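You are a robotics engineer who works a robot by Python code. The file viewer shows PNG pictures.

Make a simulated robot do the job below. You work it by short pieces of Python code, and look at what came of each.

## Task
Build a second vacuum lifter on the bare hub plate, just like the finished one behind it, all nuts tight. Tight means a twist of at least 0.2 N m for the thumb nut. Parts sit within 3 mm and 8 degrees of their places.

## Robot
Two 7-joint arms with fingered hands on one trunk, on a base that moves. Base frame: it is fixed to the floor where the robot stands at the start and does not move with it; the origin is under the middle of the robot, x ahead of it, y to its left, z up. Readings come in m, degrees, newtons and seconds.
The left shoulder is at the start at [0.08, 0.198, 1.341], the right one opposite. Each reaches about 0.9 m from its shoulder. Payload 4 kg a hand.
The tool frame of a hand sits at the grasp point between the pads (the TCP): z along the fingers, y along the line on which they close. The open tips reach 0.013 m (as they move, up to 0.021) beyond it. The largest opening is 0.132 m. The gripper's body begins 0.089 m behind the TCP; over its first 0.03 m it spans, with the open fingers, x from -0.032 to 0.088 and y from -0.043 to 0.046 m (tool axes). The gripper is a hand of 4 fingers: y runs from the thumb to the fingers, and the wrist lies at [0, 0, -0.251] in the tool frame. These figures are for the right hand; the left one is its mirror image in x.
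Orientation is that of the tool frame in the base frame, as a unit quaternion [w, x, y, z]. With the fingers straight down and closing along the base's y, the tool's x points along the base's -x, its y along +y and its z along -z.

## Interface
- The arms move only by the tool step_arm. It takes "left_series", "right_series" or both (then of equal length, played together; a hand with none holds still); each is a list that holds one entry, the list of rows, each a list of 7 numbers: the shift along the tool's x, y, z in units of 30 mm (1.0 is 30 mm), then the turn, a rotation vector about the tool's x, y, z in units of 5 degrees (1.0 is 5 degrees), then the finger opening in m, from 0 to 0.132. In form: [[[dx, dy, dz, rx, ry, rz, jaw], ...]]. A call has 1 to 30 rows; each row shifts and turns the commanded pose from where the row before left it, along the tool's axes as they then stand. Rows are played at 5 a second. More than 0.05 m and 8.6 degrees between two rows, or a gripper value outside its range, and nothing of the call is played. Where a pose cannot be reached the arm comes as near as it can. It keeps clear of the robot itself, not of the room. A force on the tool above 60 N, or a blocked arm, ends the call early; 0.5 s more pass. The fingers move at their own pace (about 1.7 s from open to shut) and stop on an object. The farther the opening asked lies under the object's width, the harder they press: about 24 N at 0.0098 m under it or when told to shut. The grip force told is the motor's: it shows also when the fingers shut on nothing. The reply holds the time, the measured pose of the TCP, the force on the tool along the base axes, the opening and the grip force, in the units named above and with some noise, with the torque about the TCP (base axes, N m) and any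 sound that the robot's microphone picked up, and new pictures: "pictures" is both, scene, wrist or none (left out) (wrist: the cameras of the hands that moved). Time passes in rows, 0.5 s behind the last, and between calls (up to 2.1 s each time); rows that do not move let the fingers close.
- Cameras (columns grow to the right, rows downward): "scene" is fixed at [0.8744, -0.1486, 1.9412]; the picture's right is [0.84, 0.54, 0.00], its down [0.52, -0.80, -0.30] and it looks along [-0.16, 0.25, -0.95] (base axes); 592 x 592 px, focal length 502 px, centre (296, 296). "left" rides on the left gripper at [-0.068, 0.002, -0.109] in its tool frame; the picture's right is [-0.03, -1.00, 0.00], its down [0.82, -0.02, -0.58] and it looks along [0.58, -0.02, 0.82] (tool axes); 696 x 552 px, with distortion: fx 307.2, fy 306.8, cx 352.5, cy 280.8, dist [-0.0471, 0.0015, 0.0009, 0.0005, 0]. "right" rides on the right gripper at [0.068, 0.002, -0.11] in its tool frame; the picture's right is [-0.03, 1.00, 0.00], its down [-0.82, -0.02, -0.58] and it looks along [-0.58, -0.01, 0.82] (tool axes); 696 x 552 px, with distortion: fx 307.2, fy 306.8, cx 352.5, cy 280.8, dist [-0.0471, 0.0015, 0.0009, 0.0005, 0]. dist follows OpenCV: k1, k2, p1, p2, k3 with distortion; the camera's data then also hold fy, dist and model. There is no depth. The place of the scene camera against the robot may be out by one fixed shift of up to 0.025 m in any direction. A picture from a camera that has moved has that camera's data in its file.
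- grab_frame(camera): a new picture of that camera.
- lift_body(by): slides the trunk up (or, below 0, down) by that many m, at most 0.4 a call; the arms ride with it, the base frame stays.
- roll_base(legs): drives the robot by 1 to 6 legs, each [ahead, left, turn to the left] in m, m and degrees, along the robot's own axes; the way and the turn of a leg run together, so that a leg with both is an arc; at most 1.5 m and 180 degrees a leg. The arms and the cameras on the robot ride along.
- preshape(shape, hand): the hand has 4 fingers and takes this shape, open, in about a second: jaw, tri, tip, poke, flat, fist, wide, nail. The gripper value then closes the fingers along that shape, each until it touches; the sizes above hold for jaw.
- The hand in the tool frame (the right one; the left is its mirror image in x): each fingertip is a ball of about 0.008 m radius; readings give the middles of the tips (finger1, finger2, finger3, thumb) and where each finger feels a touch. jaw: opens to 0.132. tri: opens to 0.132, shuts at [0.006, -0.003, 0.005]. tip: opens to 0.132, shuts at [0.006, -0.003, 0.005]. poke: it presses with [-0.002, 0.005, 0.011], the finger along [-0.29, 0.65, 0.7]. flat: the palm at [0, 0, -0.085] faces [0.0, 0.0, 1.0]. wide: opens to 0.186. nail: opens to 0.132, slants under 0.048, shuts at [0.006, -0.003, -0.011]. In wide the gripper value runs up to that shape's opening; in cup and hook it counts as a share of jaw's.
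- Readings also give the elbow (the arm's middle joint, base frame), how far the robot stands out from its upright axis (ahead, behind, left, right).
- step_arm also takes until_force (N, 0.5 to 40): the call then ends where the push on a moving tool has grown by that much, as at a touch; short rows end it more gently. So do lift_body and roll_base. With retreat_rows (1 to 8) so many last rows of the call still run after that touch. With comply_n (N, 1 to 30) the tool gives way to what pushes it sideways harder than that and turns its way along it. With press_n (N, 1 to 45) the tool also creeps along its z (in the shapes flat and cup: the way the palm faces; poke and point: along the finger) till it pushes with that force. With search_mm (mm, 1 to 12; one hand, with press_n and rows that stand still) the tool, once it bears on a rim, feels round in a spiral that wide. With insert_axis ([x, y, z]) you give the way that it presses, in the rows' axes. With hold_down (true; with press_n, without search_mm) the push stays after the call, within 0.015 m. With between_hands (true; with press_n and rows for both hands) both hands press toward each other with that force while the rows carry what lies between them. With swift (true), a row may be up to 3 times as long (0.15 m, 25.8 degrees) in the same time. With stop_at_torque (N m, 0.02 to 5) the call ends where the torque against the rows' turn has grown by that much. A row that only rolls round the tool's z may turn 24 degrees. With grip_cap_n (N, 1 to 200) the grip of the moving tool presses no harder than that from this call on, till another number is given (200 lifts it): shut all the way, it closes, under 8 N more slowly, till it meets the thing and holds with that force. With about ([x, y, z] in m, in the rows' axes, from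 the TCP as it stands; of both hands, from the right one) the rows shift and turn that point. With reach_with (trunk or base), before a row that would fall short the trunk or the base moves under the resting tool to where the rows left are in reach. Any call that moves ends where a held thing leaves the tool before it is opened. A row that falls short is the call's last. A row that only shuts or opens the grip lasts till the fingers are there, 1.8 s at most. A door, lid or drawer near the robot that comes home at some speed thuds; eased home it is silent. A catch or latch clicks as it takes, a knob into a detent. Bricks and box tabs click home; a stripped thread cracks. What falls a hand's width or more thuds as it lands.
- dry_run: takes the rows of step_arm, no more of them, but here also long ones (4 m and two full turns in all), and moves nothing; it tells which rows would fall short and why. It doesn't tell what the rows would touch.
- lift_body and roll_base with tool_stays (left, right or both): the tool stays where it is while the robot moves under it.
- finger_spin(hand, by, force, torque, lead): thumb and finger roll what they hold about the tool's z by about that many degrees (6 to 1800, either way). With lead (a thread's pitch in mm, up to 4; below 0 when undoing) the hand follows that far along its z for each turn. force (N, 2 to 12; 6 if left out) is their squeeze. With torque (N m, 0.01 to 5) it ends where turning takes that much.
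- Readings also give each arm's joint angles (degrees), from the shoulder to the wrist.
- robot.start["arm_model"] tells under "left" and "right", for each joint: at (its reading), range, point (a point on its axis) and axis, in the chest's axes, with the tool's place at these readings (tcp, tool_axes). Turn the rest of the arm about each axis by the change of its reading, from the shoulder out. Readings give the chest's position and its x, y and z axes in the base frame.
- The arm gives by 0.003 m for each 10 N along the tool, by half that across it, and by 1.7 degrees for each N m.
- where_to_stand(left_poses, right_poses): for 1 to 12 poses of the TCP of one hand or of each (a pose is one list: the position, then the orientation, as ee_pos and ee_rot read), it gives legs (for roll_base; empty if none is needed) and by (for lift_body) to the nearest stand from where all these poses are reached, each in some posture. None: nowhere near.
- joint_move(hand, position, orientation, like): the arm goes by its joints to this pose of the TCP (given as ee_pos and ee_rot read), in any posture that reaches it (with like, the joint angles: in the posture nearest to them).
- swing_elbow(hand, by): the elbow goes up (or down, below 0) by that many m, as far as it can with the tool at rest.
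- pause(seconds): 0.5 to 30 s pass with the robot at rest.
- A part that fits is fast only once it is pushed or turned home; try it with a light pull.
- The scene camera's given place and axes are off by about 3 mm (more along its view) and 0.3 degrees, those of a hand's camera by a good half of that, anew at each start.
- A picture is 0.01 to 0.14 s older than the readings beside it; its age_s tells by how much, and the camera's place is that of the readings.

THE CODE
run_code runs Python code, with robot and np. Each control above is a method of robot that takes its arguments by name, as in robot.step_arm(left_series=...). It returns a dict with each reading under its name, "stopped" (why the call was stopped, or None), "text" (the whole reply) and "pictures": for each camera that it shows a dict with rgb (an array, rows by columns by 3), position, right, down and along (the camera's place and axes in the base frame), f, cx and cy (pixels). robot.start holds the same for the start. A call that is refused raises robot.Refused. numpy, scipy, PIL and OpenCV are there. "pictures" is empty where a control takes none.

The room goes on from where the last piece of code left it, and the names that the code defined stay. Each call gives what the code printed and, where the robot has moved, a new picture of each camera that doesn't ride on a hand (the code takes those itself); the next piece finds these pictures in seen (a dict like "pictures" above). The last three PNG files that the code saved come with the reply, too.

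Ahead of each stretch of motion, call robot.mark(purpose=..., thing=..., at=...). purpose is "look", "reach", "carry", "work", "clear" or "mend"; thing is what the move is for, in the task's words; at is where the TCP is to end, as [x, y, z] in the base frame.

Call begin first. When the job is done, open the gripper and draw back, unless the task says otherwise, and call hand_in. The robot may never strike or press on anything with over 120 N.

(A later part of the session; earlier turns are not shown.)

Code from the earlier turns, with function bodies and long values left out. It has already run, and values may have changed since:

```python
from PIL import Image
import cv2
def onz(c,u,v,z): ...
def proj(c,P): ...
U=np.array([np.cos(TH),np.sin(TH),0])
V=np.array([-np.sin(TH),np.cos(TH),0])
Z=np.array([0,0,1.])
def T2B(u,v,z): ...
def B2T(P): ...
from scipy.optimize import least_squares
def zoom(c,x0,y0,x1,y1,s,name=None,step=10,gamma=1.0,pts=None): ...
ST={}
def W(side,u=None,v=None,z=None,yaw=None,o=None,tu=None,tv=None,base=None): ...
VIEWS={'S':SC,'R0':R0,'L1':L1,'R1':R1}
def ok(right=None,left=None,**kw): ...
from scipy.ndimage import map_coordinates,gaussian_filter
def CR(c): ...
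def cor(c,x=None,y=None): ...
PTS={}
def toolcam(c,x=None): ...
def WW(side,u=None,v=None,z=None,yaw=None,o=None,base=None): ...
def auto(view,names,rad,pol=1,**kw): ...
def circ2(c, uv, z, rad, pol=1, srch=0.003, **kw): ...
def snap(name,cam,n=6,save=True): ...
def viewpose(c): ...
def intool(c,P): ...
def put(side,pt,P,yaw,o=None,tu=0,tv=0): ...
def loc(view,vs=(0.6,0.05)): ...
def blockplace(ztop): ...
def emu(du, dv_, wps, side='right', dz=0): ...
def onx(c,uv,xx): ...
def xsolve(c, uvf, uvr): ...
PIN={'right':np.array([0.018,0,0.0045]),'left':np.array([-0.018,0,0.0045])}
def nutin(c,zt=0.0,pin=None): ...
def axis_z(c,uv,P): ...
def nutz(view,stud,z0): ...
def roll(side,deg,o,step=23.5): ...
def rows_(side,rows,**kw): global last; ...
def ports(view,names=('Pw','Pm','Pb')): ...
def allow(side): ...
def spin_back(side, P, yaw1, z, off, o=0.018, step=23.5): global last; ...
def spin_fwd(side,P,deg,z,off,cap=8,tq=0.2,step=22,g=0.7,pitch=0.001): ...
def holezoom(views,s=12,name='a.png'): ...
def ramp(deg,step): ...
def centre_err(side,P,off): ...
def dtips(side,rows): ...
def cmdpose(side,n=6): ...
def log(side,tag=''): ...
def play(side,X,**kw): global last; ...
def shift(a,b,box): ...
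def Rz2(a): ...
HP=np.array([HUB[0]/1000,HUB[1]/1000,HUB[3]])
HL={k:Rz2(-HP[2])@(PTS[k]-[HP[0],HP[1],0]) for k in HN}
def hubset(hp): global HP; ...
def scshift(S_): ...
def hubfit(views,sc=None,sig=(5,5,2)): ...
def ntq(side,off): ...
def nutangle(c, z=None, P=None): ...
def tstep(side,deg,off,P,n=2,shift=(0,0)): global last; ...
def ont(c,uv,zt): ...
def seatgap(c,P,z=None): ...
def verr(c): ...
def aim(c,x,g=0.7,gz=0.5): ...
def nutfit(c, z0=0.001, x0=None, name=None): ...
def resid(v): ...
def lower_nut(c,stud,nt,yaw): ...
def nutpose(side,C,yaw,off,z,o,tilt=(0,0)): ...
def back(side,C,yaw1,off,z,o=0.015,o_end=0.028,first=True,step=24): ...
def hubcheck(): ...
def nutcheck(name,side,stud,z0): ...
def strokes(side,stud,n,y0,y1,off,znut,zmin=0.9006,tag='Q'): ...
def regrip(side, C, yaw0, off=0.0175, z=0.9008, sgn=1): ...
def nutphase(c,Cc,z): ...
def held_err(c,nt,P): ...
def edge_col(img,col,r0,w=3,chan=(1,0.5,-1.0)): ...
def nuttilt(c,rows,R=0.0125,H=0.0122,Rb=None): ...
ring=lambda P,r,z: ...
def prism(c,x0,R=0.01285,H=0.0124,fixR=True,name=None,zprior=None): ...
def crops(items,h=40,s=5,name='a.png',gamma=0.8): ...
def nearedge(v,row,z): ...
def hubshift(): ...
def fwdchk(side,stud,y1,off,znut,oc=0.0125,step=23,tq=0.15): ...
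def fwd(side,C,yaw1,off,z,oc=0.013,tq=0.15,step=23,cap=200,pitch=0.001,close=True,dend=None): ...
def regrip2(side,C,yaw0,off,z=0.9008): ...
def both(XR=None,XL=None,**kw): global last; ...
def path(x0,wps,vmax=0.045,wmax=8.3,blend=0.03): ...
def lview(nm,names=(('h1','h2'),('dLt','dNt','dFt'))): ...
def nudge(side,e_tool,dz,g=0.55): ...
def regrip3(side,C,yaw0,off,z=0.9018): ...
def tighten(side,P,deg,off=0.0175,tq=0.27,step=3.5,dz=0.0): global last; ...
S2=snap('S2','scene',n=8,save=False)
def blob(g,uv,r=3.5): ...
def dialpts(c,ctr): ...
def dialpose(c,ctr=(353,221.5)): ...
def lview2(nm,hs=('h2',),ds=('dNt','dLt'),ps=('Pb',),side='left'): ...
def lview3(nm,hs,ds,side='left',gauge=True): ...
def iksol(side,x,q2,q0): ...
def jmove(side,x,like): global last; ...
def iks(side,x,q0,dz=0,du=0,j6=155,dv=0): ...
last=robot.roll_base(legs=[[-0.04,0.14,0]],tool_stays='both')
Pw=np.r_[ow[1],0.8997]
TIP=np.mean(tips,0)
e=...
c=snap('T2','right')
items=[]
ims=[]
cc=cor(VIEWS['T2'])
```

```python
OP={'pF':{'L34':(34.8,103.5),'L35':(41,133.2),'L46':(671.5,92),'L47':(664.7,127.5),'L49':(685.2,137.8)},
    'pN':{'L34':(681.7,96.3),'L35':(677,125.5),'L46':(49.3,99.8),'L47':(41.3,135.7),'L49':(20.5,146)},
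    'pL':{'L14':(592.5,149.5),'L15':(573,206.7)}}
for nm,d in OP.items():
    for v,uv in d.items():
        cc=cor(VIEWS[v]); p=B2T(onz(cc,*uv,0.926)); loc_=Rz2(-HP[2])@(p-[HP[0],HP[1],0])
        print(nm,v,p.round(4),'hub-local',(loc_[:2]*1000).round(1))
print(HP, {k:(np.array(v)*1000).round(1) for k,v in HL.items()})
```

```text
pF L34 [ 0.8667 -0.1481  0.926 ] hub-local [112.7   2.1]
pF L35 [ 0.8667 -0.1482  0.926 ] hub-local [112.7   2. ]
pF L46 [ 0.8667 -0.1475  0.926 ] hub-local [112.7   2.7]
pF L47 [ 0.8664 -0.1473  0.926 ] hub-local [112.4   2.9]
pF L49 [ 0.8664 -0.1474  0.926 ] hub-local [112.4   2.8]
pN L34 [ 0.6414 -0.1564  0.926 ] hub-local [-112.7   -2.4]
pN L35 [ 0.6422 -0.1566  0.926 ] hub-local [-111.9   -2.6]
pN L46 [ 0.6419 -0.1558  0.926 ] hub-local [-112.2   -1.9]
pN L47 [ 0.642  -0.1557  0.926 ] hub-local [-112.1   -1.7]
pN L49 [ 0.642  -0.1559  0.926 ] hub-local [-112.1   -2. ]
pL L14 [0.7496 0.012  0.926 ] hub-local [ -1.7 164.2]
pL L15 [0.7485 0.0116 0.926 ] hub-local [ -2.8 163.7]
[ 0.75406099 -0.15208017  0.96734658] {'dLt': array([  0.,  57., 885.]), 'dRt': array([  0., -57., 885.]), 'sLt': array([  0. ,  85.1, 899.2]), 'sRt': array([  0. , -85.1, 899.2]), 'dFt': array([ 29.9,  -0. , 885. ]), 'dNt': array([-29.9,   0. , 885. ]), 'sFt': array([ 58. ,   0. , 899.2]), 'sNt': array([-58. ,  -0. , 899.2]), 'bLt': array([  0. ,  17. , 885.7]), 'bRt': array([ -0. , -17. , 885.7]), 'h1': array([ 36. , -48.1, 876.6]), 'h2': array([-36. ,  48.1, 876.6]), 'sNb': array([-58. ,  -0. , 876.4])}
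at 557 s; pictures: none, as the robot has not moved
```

```python
def horth(v,z,x0,x1,y0,y1,res=0.0002):
    cc=cor(VIEWS[v]); xs=np.arange(x0,x1,res); ys=np.arange(y1,y0,-res); X_,Y_=np.meshgrid(xs,ys)
    L=np.stack([X_,Y_,np.full_like(X_,z)],-1).reshape(-1,3)@Rz2(HP[2]).T+[HP[0],HP[1],0]
    q=proj(cc,L[:,:1]*U+L[:,1:2]*V+L[:,2:]*Z).reshape(len(ys),len(xs),2).astype(np.float32)
    im=np.ascontiguousarray(cv2.remap(VIEWS[v]['rgb'],q[...,0],q[...,1],cv2.INTER_CUBIC)); im=(255*(im/255.)**0.7).astype(np.uint8)
    for yy in (-0.012,0,0.012):
        r_=int(round((y1-yy)/res)); im[r_,::6]=(255,0,255)
    return im
Image.fromarray(np.vstack([horth(v,0.886,-0.13,0.13,-0.022,0.022) for v in ('L34','L46','L49')])).save('a.png')
for v,uvs in (('L46',((219,83),(497,86))),('L34',((213,86),(499,88)))):
    cc=cor(VIEWS[v])
    for uv in uvs:
        o=circ2(cc,uv,0.8992,0.0022,-1,srch=0.002); print(v,(Rz2(-HP[2])@(np.r_[o[1],0]-[HP[0],HP[1],0])*1000).round(1))
```

```text
L46 [-58.  -0.   0.]
L46 [58.1  0.   0. ]
L34 [58.2  0.   0. ]
L34 [-58.1  -0.2   0. ]
at 557 s; pictures: a.png
```

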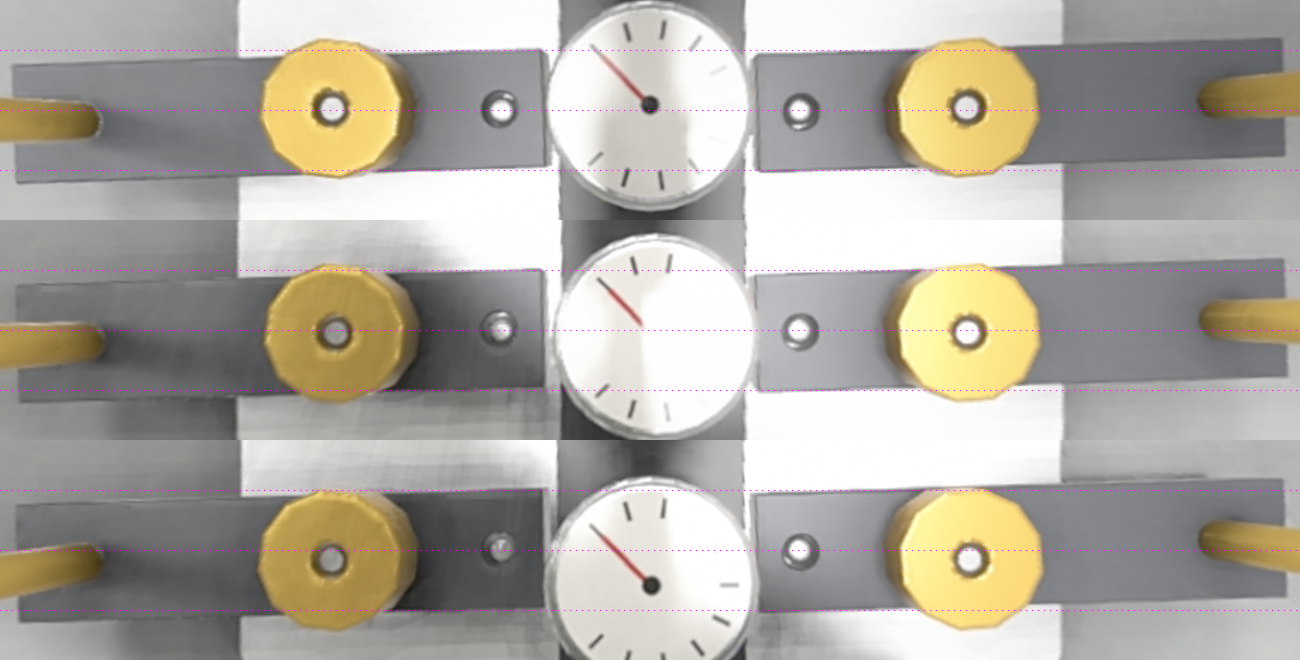

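```python
for nm,l in (('pF',(0.1136,0.0023)),('pN',(-0.1136,-0.0021)),('pL',(-0.0022,0.1656)),('pR',(0,-0.1657))):
    PTS[nm]=Rz2(HP[2])@np.array([l[0],l[1],0.9245])+[HP[0],HP[1],0]
def edgefit(cam,rgb,C0,z,rad,angs,chan,pol=-1,wins=(0.003,0.0012),table=False,free=False):
    g=gaussian_filter(rgb.astype(float)@np.array(chan,float),0.6); Cc=np.array(C0[:2],float); ang=np.radians(angs); dirs=np.stack([np.cos(ang),np.sin(ang)],1)
    def pr(Q):
        Q=np.c_[Q.reshape(-1,2),np.full(Q.size//2,z)]; return proj(cam,Q@np.array([U,V,Z]) if table else Q)
    for w in wins:
        rs=rad+np.linspace(-w,w,61); q=pr(Cc+dirs[:,None,:]*rs[None,:,None])
        I=map_coordinates(g,[q[:,1],q[:,0]],order=3,prefilter=False,mode='nearest').reshape(len(ang),-1); G=np.gradient(I,axis=1); G=abs(G) if pol==0 else G*pol
        j=G.argmax(1); E=Cc+dirs*rs[j][:,None]
        if free:
            s=least_squares(lambda x:(np.linalg.norm(E-x[:2],axis=1)-x[2])*1000,np.r_[Cc,rad],loss='soft_l1',f_scale=0.15,x_scale=1e-3); Cc,rad=s.x[:2],s.x[2]
        else:
            s=least_squares(lambda x:(np.linalg.norm(E-x,axis=1)-rad)*1000,Cc,loss='soft_l1',f_scale=0.15,x_scale=1e-3); Cc=s.x
    return np.r_[Cc,z],rad,float(np.median(abs(s.fun))),pr(E)
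S_=PTS['SR1']; YG=0
xg=put('right',PIN['right'],S_+[0,0,-0.008],YG,0.032)
robot.mark(purpose='reach',thing='red spacer (right hand); left hand lets go of the silencer and draws back',at=T2B(*xg[:3]).tolist())
x0=WW('left',o=0.022); x1=WW('left',z=0.930,base=x0,o=0.024); x2=WW('left',z=0.950,base=x1)
XL=[x0,x0,x1,x2]+path(x2,[WW('left',z=0.99,base=x2,o=0.03),WW('left',0.72,0.25,0.99,120,0.04)],blend=0.035,vmax=0.045)
XR=path(ST['right'],[WW('right',z=0.93,base=xg),xg],vmax=0.012,blend=0.01)
both(XR,XL,dry=True); r=both(XR,XL); log('right'); c=snap('T3','right'); hubshift()
```

```text
17 ['every row is in reach']
t 561.8 stop None
 right T[ 0.6909 -0.4469  0.9031] rpy[0.2 0.3 0.2] F[-0.3  0.  -0.7] M[ 0.02 -0.03  0.02] open 0.0312 grip 0.0 q[ 25 -11  62  51 134 128  20]
 left T[0.7205 0.2505 0.9888] rpy[  0.2  -0.2 119.9] F[-0.8  1.4 -1. ] M[-0.05  0.02 -0.01] open 0.0378 grip 0.1 q[ 16  -7  68  52 118 150 -48]
  | left joints allow a turn about the tool's z of: [140.0, -230.0] | right joints allow a turn about the tool's z of: [160.0, -200.0] | stops so far: 2
   meas-cmd  [ 1.   0.1 -0.7]
   pins shift px [0.17, 0.1, 9.0, 0.38]
at 562 s; pictures: scene, T3.png
```

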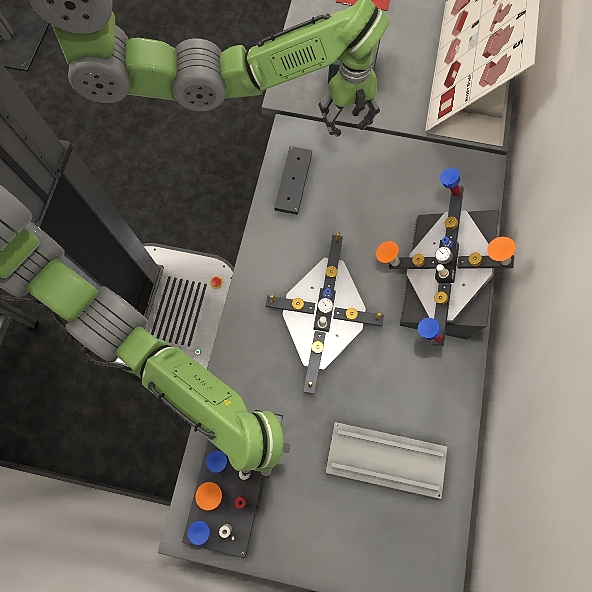

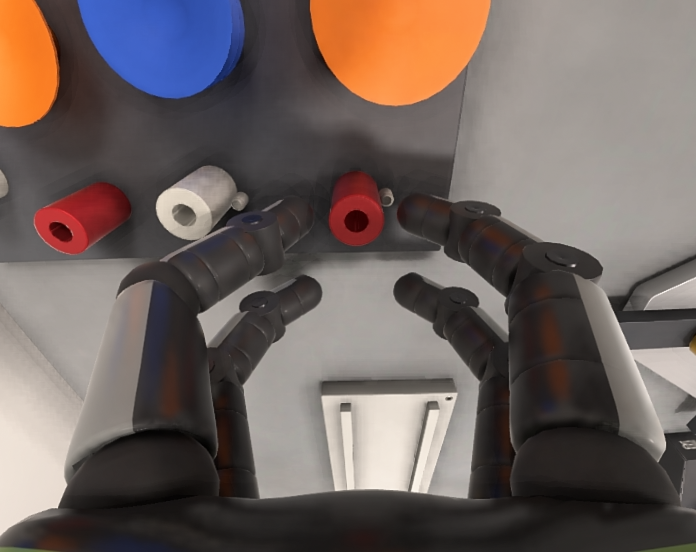

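```python
RED=(1,-0.7,-0.3); WHT=(0.33,0.33,0.33)
def spfit(c,zt,chan,x0=(0.018,0),L=0.030,name='a.png',pol=-1):
    tc=toolcam(c)
    top,rt,e1,p1=edgefit(tc,c['rgb'],x0,zt,0.0043,np.arange(0,360,8.),(1,0,0) if chan==RED else chan,1,wins=(0.003,0.001),free=True)
    far,rf,e3,p3=edgefit(tc,c['rgb'],top,zt,0.010,np.arange(125,236,4.),chan,pol,wins=(0.0015,0.0008))
    bot,rb,e2,p2=edgefit(tc,c['rgb'],top,zt+L,0.010,np.arange(-60,61,4.),chan,pol,wins=(0.002,0.001))
    print('bore',(top*1000).round(2),'d %.1f'%(rt*2000),'far',(far[:2]*1000).round(2),'bottom',(bot*1000).round(2),'res',np.round([e1,e3,e2],2))
    if name: zoom(c,305,150,410,260,7,name,gamma=0.7,pts=np.vstack([p1,p2,p3]))
    return top,bot
zt=intool(c,S_)[2]; print(zt); top,bot=spfit(c,zt,RED)
```

```text
-0.00407448502484421
bore [18.59  0.13 -4.07] d 8.7 far [18.63  0.11] bottom [18.31  0.1  25.93] res [0.03 0.02 0.04]
at 562 s; pictures: a.png
```

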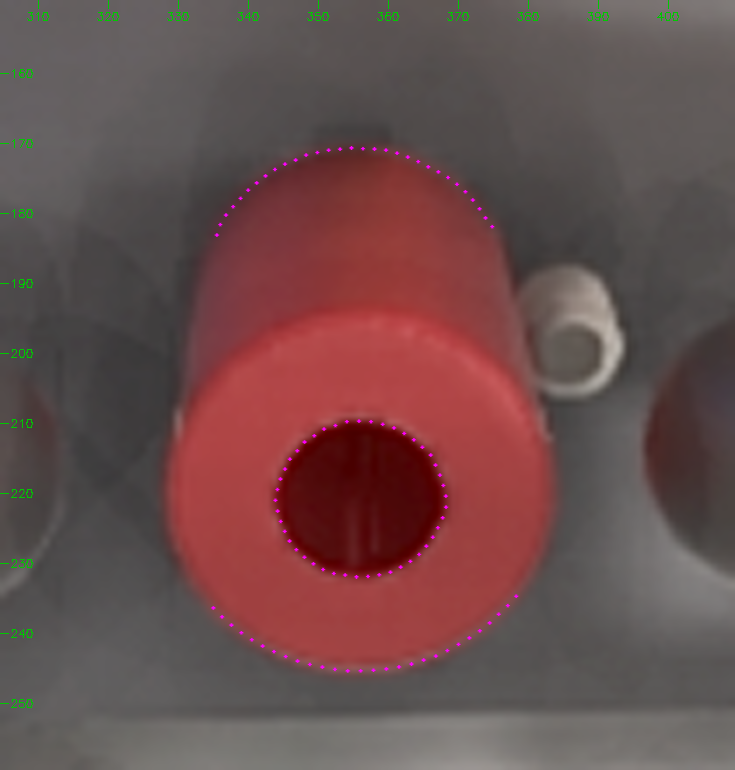

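```python
def sp_close(chan,zt,e=None,oc=0.007):
    x=W('right',o=0.026) if e is None else nudge('right',e,0,0.6); x[6]=0.026
    r=play('right',[x,W('right',o=oc,base=x),W('right',o=oc,base=x)]); print(r.get('right_touch'))
    c=snap('T%d'%len(VIEWS),'right',n=3,save=False); return spfit(c,zt,chan)
def sp_carry(pin,yaw,bot,zc=0.968,via=()):
    x0=ST['right'].copy(); XR=[W('right',z=x0[2]+dz) for dz in (0.002,0.007,0.016)]
    xh=put('right',bot,PTS[pin]+[0,0,0.0055],yaw)
    XR+=path(XR[-1],[WW('right',z=zc,base=XR[-1])]+list(via)+[WW('right',z=zc,base=xh),xh],vmax=0.035,blend=0.02)
    both(XR,None,dry=True); r=both(XR,None); log('right')
    c=snap('T%d'%len(VIEWS),'right',n=4,save=False); Image.fromarray(c['rgb']).save('b.png'); return c
top,bot=sp_close(RED,zt)
if abs(top[0]-0.018)<0.002 and last['right_grasp_force']>5:
    robot.mark(purpose='carry',thing='red spacer onto the right arm pin',at=T2B(*put('right',bot,[*PTS['pR'][:2],0.886],0)[:3]).tolist())
    c=sp_carry('pR',0,bot); top,bot=spfit(c,zt,RED)
```

```text
t 563.3 stop None
 right T[ 0.691  -0.4467  0.9036] rpy[0.2 0.3 0.2] F[0.2 0.3 0. ] M[-0.02  0.02 -0.02] open 0.0171 grip 16.9 q[ 25 -11  62  51 134 128  19]
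  | right joints allow a turn about the tool's z of: [160.0, -200.0] | stops so far: 2
None
bore [19.81 -1.4  -4.07] d 8.6 far [19.92 -1.4 ] bottom [19.39 -1.45 25.93] res [0.03 0.02 0.02]
11 ['every row is in reach']
t 566.0 stop None
 right T[ 0.7757 -0.3166  0.9572] rpy[-0.1  0.2 -0. ] F[-0.   0.5 -0.6] M[0.   0.01 0.03] open 0.0136 grip 15.9 q[  6   3  58  46 128 137  32]
  | right joints allow a turn about the tool's z of: [160.0, -220.0] | stops so far: 2
   meas-cmd  [ 0.1 -0.   1.3]
bore [19.57 -1.4  -4.07] d 8.7 far [19.7  -1.41] bottom [19.03 -1.4  25.93] res [0.02 0.02 0.03]
at 566 s; pictures: scene, b.png, a.png
```

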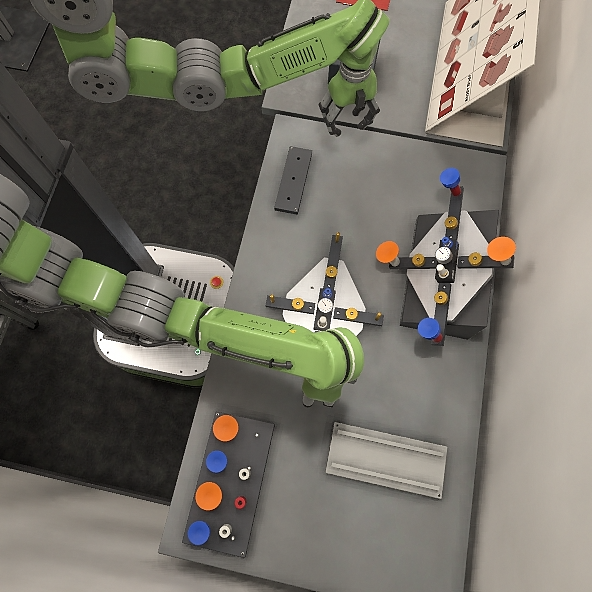

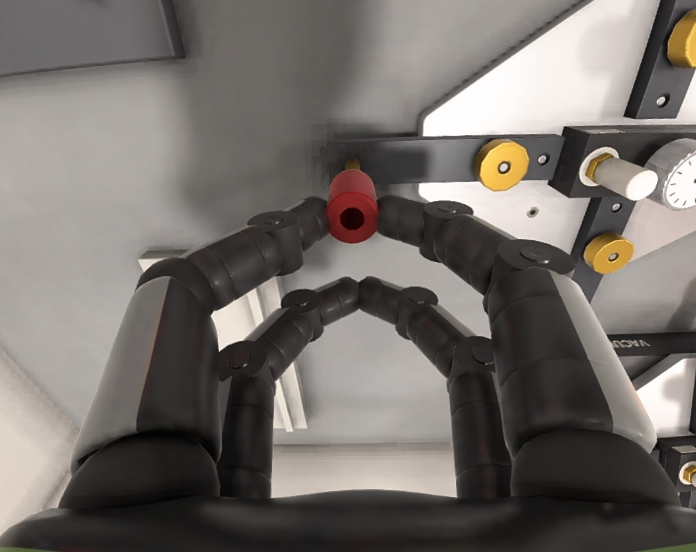

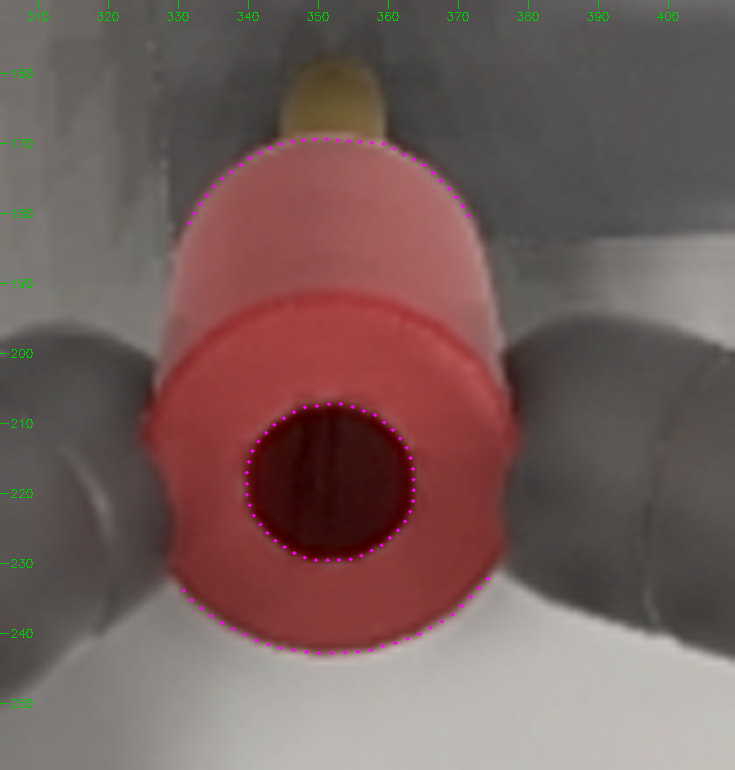

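```python
BR=(1,0.5,-1.5)
def pinfit(c,x0,name='a.png',zb=0.886):
    p_,Rt=viewpose(c); zt_=B2T(p_)[2]-zb; tc=toolcam(c)
    b,r_,e,pp=edgefit(tc,c['rgb'],x0,zt_,0.004,np.arange(-85,86,5.),BR,-1,wins=(0.003,0.0015,0.001))
    Pb_=B2T(p_+Rt@b); Pt=np.r_[Pb_[:2],0.9245]; t=intool(c,Pt)
    print('pin foot',Pb_.round(4),'res %.2f'%e,'top in tool',(t*1000).round(2))
    if name: zoom(c,330,140,380,190,14,name,step=5,gamma=0.6,pts=pp)
    return Pt,t
c=list(VIEWS.values())[-1]; nm=list(VIEWS)[-1]
auto(nm,['h1'],0.0017,sig=0.25); auto(nm,['dRt','dNt','dFt'],0.0019,-1,sig=0.4,srch=0.0015); loc(nm,vs=(1.0,0.1))
Pt,t=pinfit(c,(0.019,-0.001)); e=t-bot; print('pin - spacer',(e*1000).round(2))
```

```text
T137 h1 [532.2 211.9] [ 0.7914 -0.1997] d 3.4 rms 0.05 good 0.96
T137 dRt [541.7 158.9] [ 0.7554 -0.209 ] d 4.2 rms 0.06 good 1.00
T137 dNt [660.4 100.5] [ 0.7242 -0.1523] d 4.2 rms 0.09 good 1.00
T137 dFt [615.7 206.4] [ 0.7845 -0.1512] d 4.4 rms 0.07 good 1.00
T137 dv [ 0.6  -0.61  0.71  0.   -0.   -0.01] {'h1': [0.2, 0.0], 'dRt': [-0.1, -0.2], 'dNt': [-0.1, 0.2], 'dFt': [-0.2, -0.0]}
pin foot [ 0.7569 -0.3168  0.8861] res 0.07 top in tool [19.25 -1.04 31.86]
pin - spacer [0.22 0.36 5.94]
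at 566 s; pictures: a.png
```

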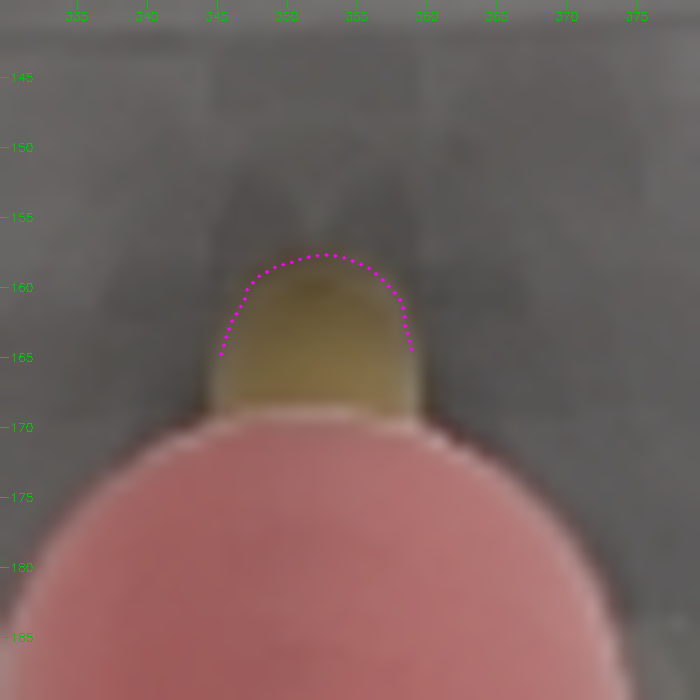

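```python
def sp_down(e,uf=3.5):
    x=nudge('right',e,-0.0015,0.6); tot=e[2]+0.0385+0.0015
    d=[0.0035,0.0055,0.0075,0.0095,0.012]; 
    while d[-1]<tot-0.006: d.append(d[-1]+0.004)
    while d[-1]<tot: d.append(d[-1]+0.002)
    X=[x]+[W('right',z=ST['right'][2]-a,base=x) for a in d]
    r=play('right',X,until_force=uf); print(r.get('right_touch'))
    c=snap('T%d'%len(VIEWS),'right',n=4,save=False); Image.fromarray(c['rgb']).save('b.png'); print('tcp',B2T(viewpose(c)[0]).round(4)); return c
PTS['pR']=Pt
c=sp_down(e); top,bot=spfit(c,zt,RED)
```

```text
t 570.0 stop stopped in row 16 (right hand): the force on the tool changed by as much as was asked; the commanded pose now lies on the row's line, as far along as the tool got
 right T[ 0.777  -0.3162  0.9118] rpy[-0.1  0.2 -0. ] F[-0.9  0.8 -0.1] M[0.01 0.04 0.02] open 0.0136 grip 15.7 q[  6   5  50  48 134 129  38]
  | right joints allow a turn about the tool's z of: [140.0, -220.0] | stops so far: 2 | stopped in row 16 (right hand): the force on the tool changed by as much as was asked; the commanded pose now lies on the row's line, as far along as the tool got
[[0.0184, 0.0078, 0.004], None, None, [0.02, -0.0109, 0.0042]]
tcp [ 0.7766 -0.3157  0.912 ]
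bore [18.8  -1.27 -4.07] d 11.3 far [19.67 -1.32] bottom [19.35 -1.35 25.93] res [0.31 0.02 0.03]
at 570 s; pictures: scene, b.png, a.png
```

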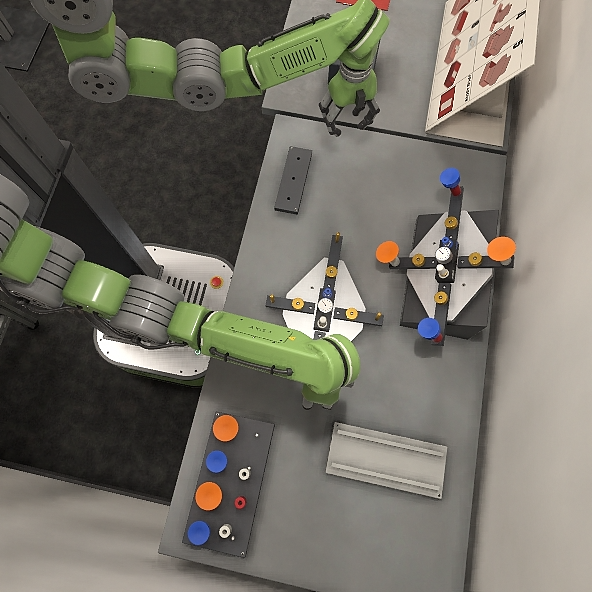

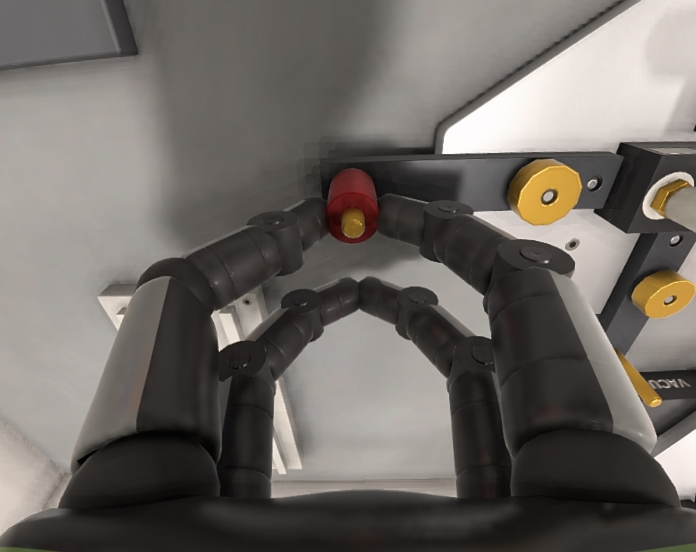

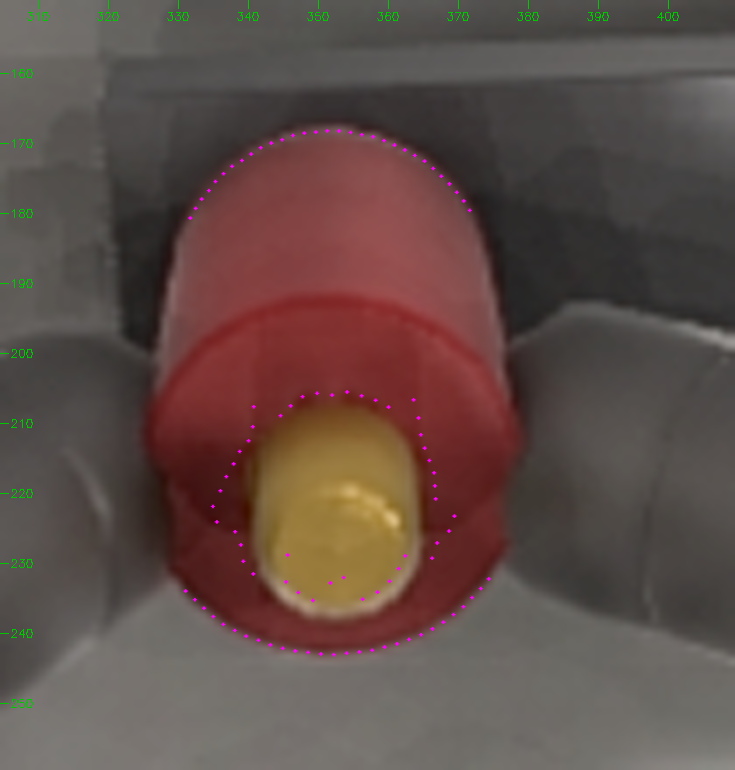

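```python
def sp_reach(name,what,yaw=0,o=0.029,via=(),zc=0.957):
    S_=PTS[name]; xg=put('right',PIN['right'],S_+[0,0,-0.008],yaw,o); xg[:2]-=[0.0005,0.0004]
    robot.mark(purpose='reach',thing=what,at=T2B(*xg[:3]).tolist())
    x0=WW('right',o=o); x1=WW('right',z=x0[2]+0.008,base=x0)
    XR=[x0,x0,x1]+path(x1,[WW('right',z=zc,base=x1)]+list(via)+[WW('right',z=zc-0.005,base=xg),WW('right',z=0.922,base=xg)],vmax=0.04,blend=0.025)+[WW('right',z=0.912,base=xg),WW('right',z=0.906,base=xg),xg]
    both(XR,None,dry=True); r=both(XR,None); log('right'); c=snap('T%d'%len(VIEWS),'right',n=4,save=False); Image.fromarray(c['rgb']).save('b.png')
    return c,intool(c,S_)[2]
c,zt=sp_reach('SW1','white spacer'); top,bot=spfit(c,zt,WHT)
```

```text
15 ['every row is in reach']
t 574.2 stop None
 right T[ 0.6856 -0.5104  0.9036] rpy[0.  0.1 0.2] F[-0.4  0.1  0. ] M[0.   0.01 0.  ] open 0.0305 grip 0.0 q[ 32  -3  56  50 134 128  12]
  | right joints allow a turn about the tool's z of: [170.0, -190.0] | stops so far: 2
   meas-cmd  [-0.5 -0.2  0.7]
bore [17.39  0.86 -2.72] d 8.7 far [17.35  0.81] bottom [17.23  0.77 27.28] res [0.03 0.03 0.02]
at 574 s; pictures: scene, b.png, a.png
```

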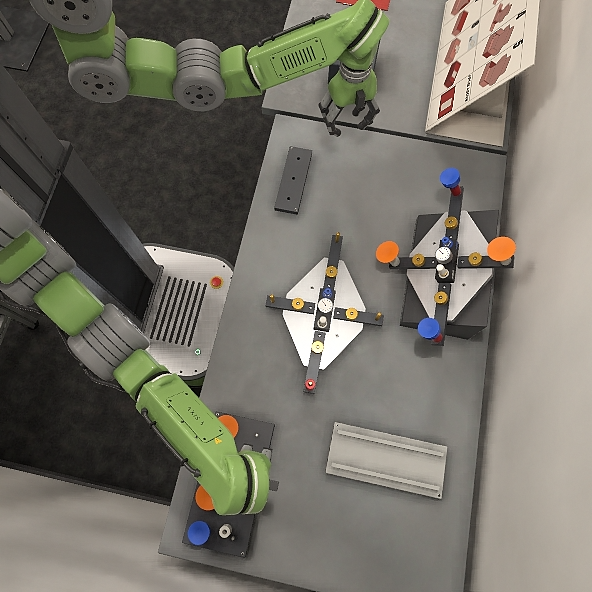

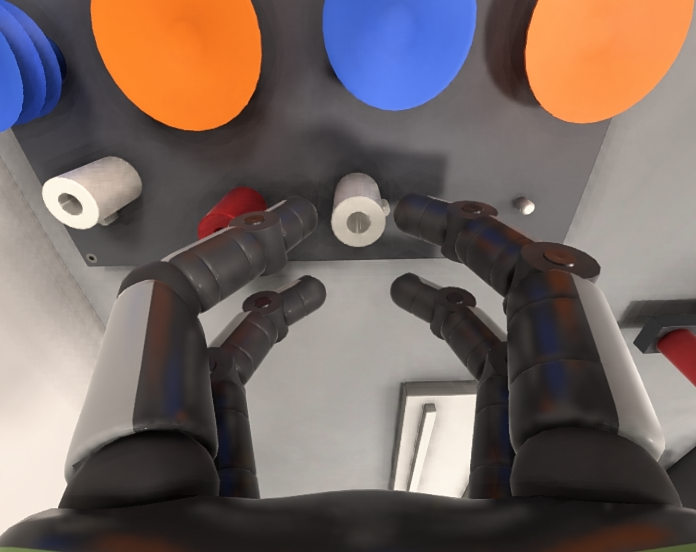

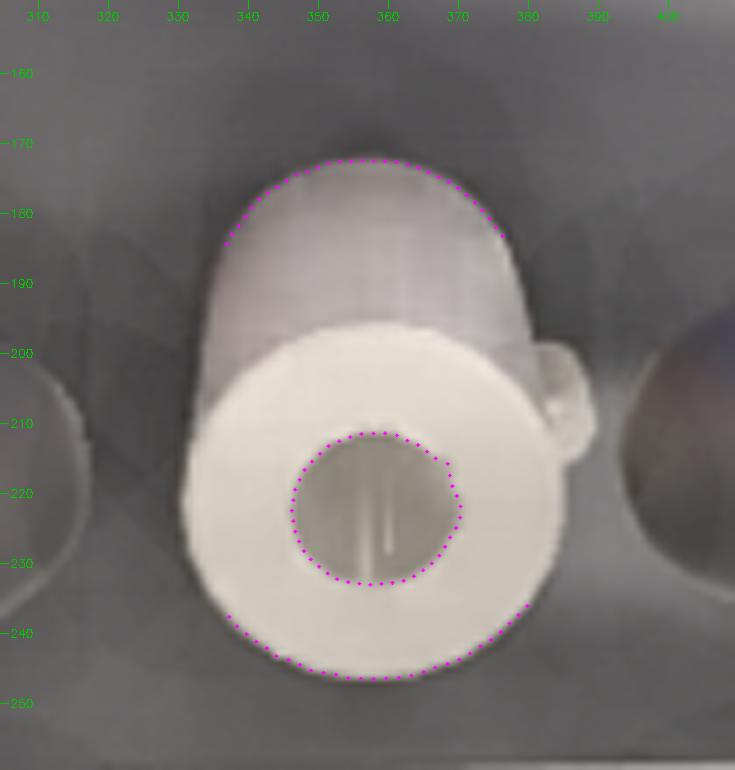

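```python
for yaw in (0,40,75,110):
    xh=put('right',bot,PTS['pF']+[0,0,0.0055],yaw); xs=WW('right',z=0.911,base=xh)
    print(yaw,end=' '); ok(right=[WW('right',z=0.97),WW('right',z=0.97,base=xh),xs],vmax=0.04); print('    ',iks('right',xs,np.array(last['right_joint angles']),j6=115))
top,bot=sp_close(WHT,zt,e=np.array([-0.0005,0.0005,0]))
```

```text
0 15 ['every row is in reach']
     (array([-11.,  59., -12.,  44., 144., 110.,  66.]), np.float64(0.0), array([ 0.22 , -0.169, -0.086]))
40 15 ['every row is in reach']
     (array([-12.,  59., -12.,  45., 144., 111.,  27.]), np.float64(0.0), array([ 0.219, -0.167, -0.087]))
75 15 ['every row is in reach']
     (array([-13.,  56., -12.,  49., 142., 114.,  -9.]), np.float64(0.0), array([ 0.215, -0.166, -0.093]))
110 18 ['every row is in reach']
     (array([-13.,  43.,  11.,  39., 142., 115., -44.]), np.float64(0.0), array([ 0.191, -0.171, -0.122]))
t 576.1 stop None
 right T[ 0.6855 -0.5105  0.9036] rpy[0.  0.1 0.1] F[-0.3  0.2 -0.4] M[ 0.02 -0.03 -0.03] open 0.0117 grip 12.3 q[ 32  -3  55  50 134 128  12]
  | right joints allow a turn about the tool's z of: [170.0, -190.0] | stops so far: 2
[[0.0184, 0.0111, 0.0049], None, None, [0.0191, -0.0079, 0.0051]]
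bore [16.73  1.95 -2.72] d 8.6 far [16.89  1.88] bottom [18.22  1.39 27.28] res [0.04 0.03 0.03]
at 576 s; pictures: scene, a.png
```

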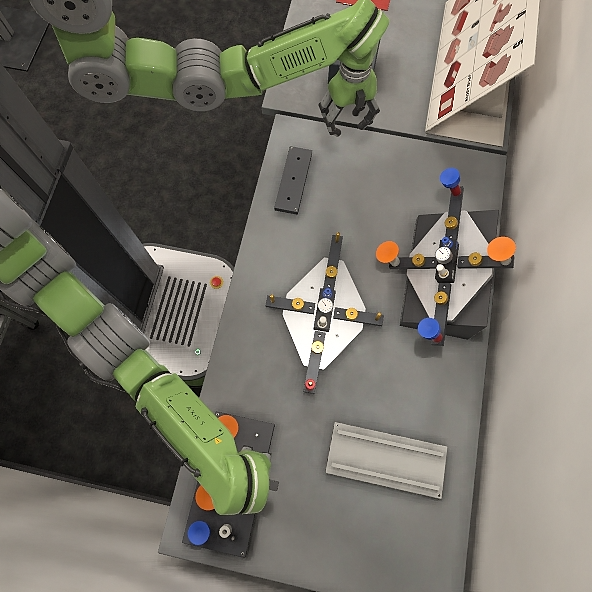

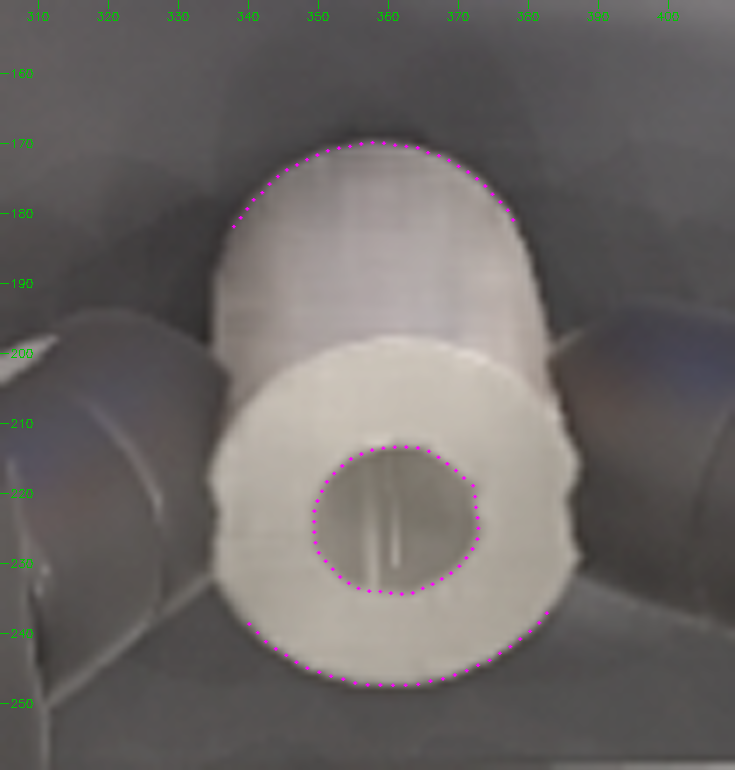

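```python
YAW=105
robot.mark(purpose='carry',thing='white spacer onto the far arm pin',at=T2B(*put('right',bot,[*PTS['pF'][:2],0.886],YAW)[:3]).tolist())
c=sp_carry('pF',YAW,bot,zc=0.975); top,bot=spfit(c,zt,WHT,name='c.png')
Pt,t=pinfit(c,bot); e=t-bot; print('pin - spacer',(e*1000).round(2),PTS['pF'])
```

```text
20 ['every row is in reach']
t 581.4 stop None
 right T[ 0.8636 -0.1281  0.9575] rpy[ -0.2   0.1 104.9] F[-1.2  0.3 -0.3] M[-0.02 -0.02 -0.04] open 0.0099 grip 7.3 q[-14  36  36  22 141 116 -40]
  | right joints allow a turn about the tool's z of: [220.0, -130.0] | stops so far: 2
   meas-cmd  [-0.1  1.5  0.2]
bore [16.93  1.42 -2.72] d 8.6 far [17.3   1.57] bottom [17.77  1.39 27.28] res [0.02 0.05 0.04]
pin foot [ 0.8669 -0.1473  0.886 ] res 0.14 top in tool [18.96  2.29 33.02]
pin - spacer [1.19 0.91 5.73] [ 0.86760597 -0.14786264  0.9245    ]
at 581 s; pictures: scene, b.png, c.png, a.png
```

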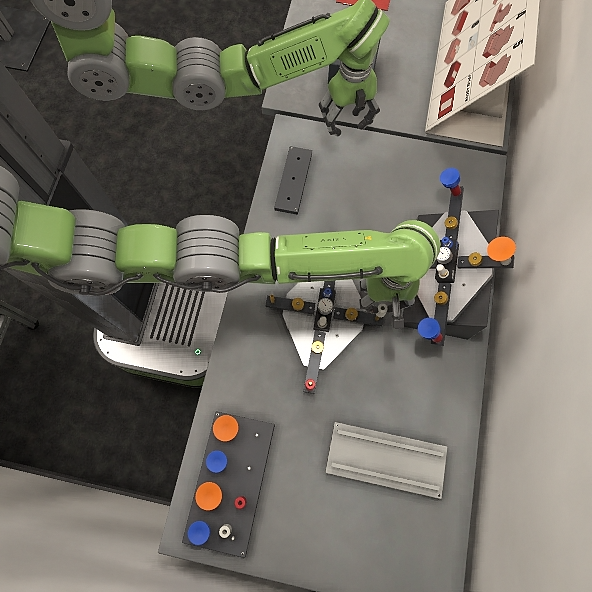

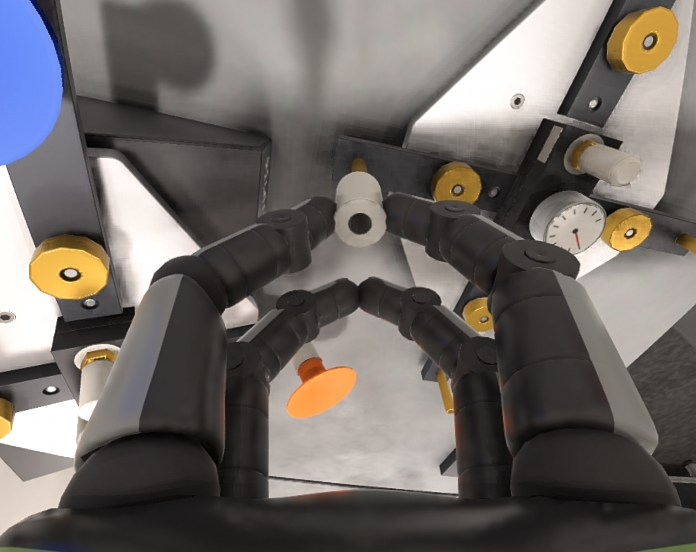

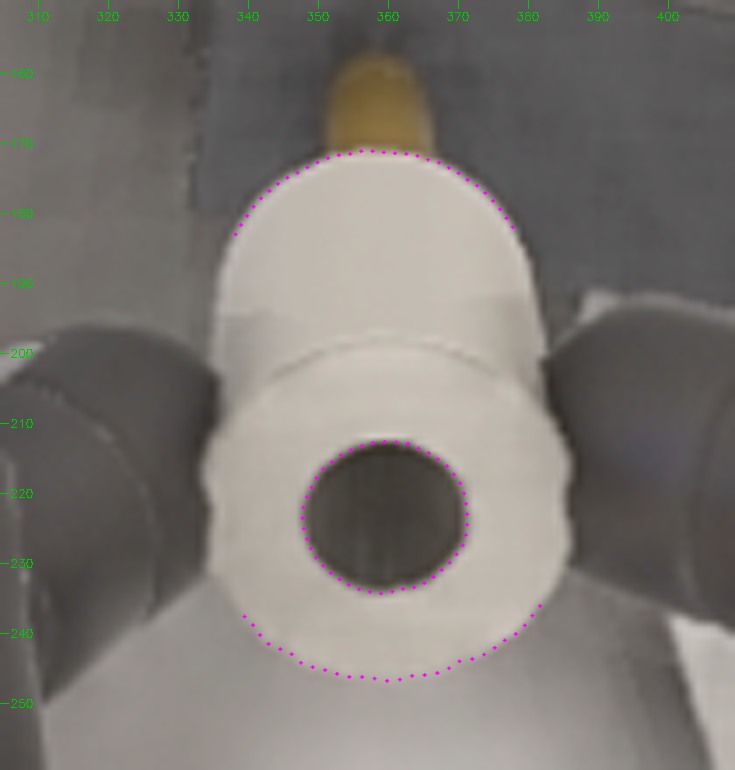

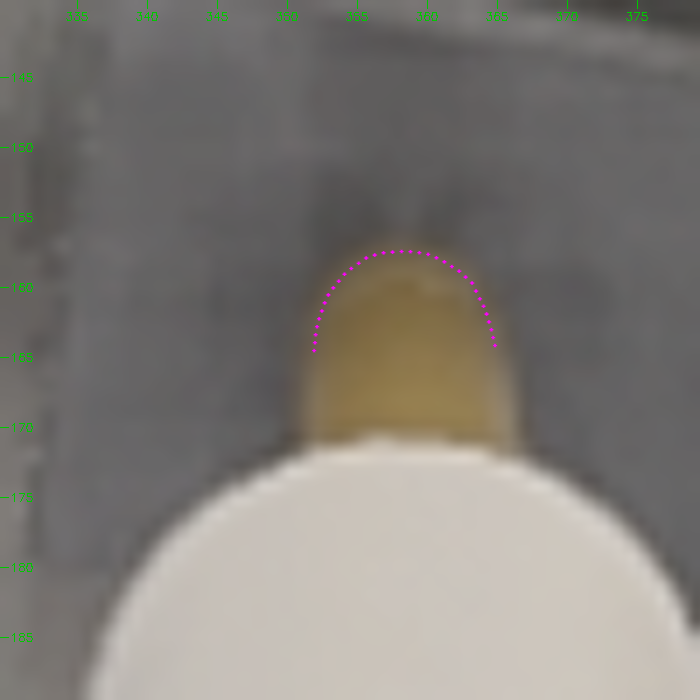

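```python
def sp_align(e,zt,chan,dz=-0.003,g=0.65):
    r=play('right',[nudge('right',e,dz,g)]); c=snap('T%d'%len(VIEWS),'right',n=4,save=False)
    top,bot=spfit(c,zt,chan,name=None); Pt,t=pinfit(c,bot,name=None); e=t-bot; print('pin - spacer',(e*1000).round(2)); return e,Pt
e,Pt=sp_align(e,zt,WHT)
if np.hypot(*e[:2])<0.0008:
    PTS['pF']=Pt; c=sp_down(e); top,bot=spfit(c,zt,WHT)
```

```text
t 582.1 stop None
 right T[ 0.8636 -0.1301  0.9547] rpy[ -0.1   0.2 104.9] F[-0.7  0.7 -0.7] M[0.   0.01 0.01] open 0.0099 grip 6.6 q[-14  36  36  23 142 116 -40]
  | right joints allow a turn about the tool's z of: [220.0, -130.0] | stops so far: 2
bore [16.93  1.43 -2.72] d 8.6 far [17.27  1.56] bottom [17.77  1.39 27.28] res [0.03 0.05 0.03]
pin foot [ 0.8675 -0.1476  0.886 ] res 0.09 top in tool [17.36  1.06 29.83]
pin - spacer [-0.41 -0.33  2.54]
t 585.3 stop None
 right T[ 0.8647 -0.131   0.9123] rpy[ -0.1   0.2 104.9] F[0.  1.5 3.2] M[-0.04 -0.    0.05] open 0.0100 grip 7.5 q[-14  39  27  23 146 108 -35]
  | right joints allow a turn about the tool's z of: [210.0, -140.0] | stops so far: 2
[[0.0178, 0.0107, 0.0041], None, None, [0.0187, -0.008, 0.0066]]
tcp [ 0.8643 -0.1313  0.9125]
bore [16.64  1.46 -2.72] d 9.1 far [16.73  1.42] bottom [16.81  1.39 27.28] res [0.1  0.03 0.03]
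at 585 s; pictures: scene, b.png, a.png
```

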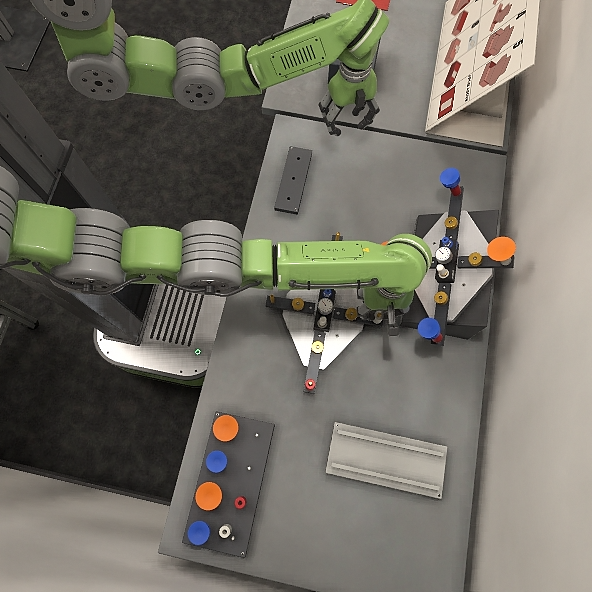

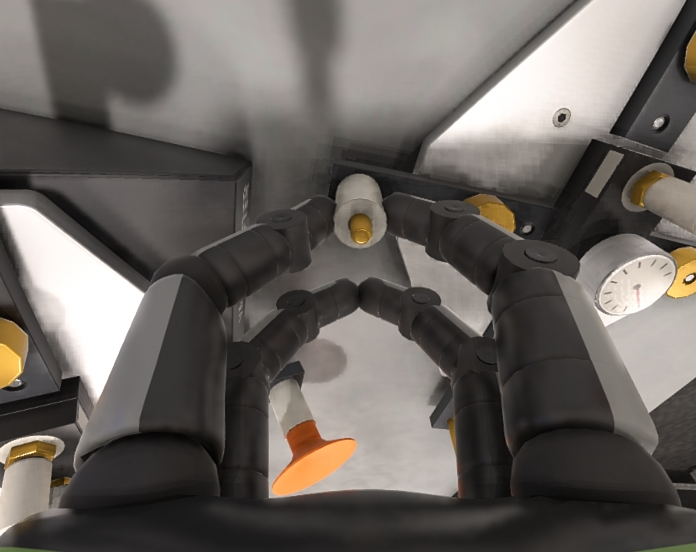

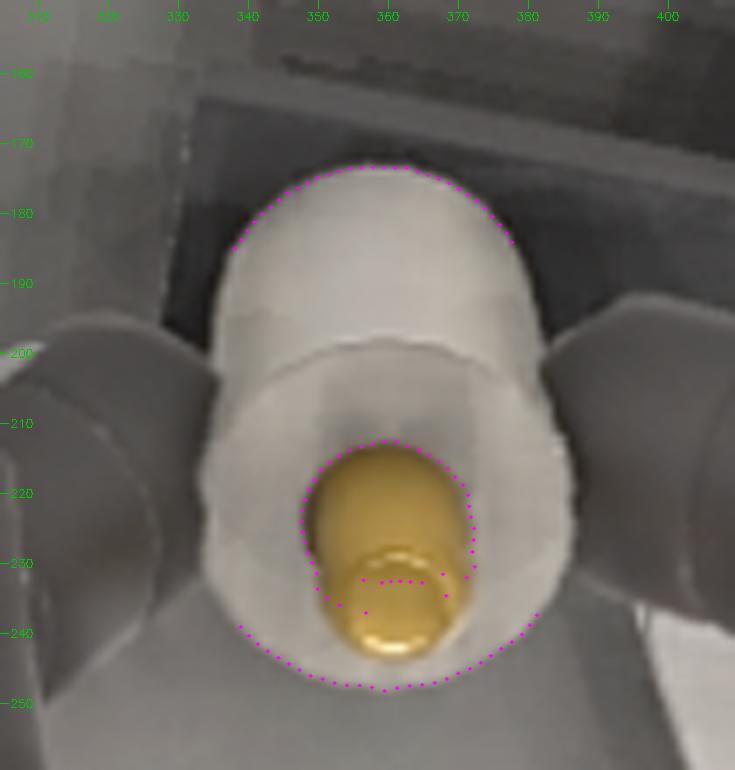

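```python
c,zt=sp_reach('SR2','second red spacer',zc=0.96); top,bot=spfit(c,zt,RED)
for yaw in (30,70,105):
    xh=put('right',bot,PTS['pL']+[0,0,0.0055],yaw); xs=WW('right',z=0.911,base=xh)
    print(yaw,end=' '); ok(right=[WW('right',z=0.97),WW('right',z=0.97,base=xh),xs],vmax=0.04); print('    ',iks('right',xs,np.array(last['right_joint angles']),j6=115))
```

```text
22 ['every row is in reach']
t 591.6 stop None
 right T[ 0.6907 -0.5623  0.9041] rpy[ 0.1 -0.1 -0. ] F[1.6 0.6 0.3] M[-0.04 -0.03  0.01] open 0.0301 grip 0.0 q[ 38   8  45  48 136 125   9]
  | right joints allow a turn about the tool's z of: [170.0, -190.0] | stops so far: 2
   meas-cmd  [ 0.3 -0.8  0.7]
bore [17.31  0.95 -2.78] d 8.6 far [17.38  0.95] bottom [17.21  0.89 27.22] res [0.03 0.   0.03]
30 20 ['every row is in reach']
     (array([ -32., -286.,  300.,   79.,  142.,  115.,   54.]), np.float64(0.0), array([ 0.216, -0.112, -0.045]))
70 20 ['every row is in reach']
     (array([ -33., -285.,  299.,   80.,  142.,  115.,   15.]), np.float64(0.0), array([ 0.215, -0.109, -0.043]))
105 20 ['every row is in reach']
     (array([ -34., -284.,  294.,   84.,  142.,  115.,  -19.]), np.float64(0.0), array([ 0.215, -0.107, -0.039]))
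at 592 s; pictures: scene, b.png, a.png
```

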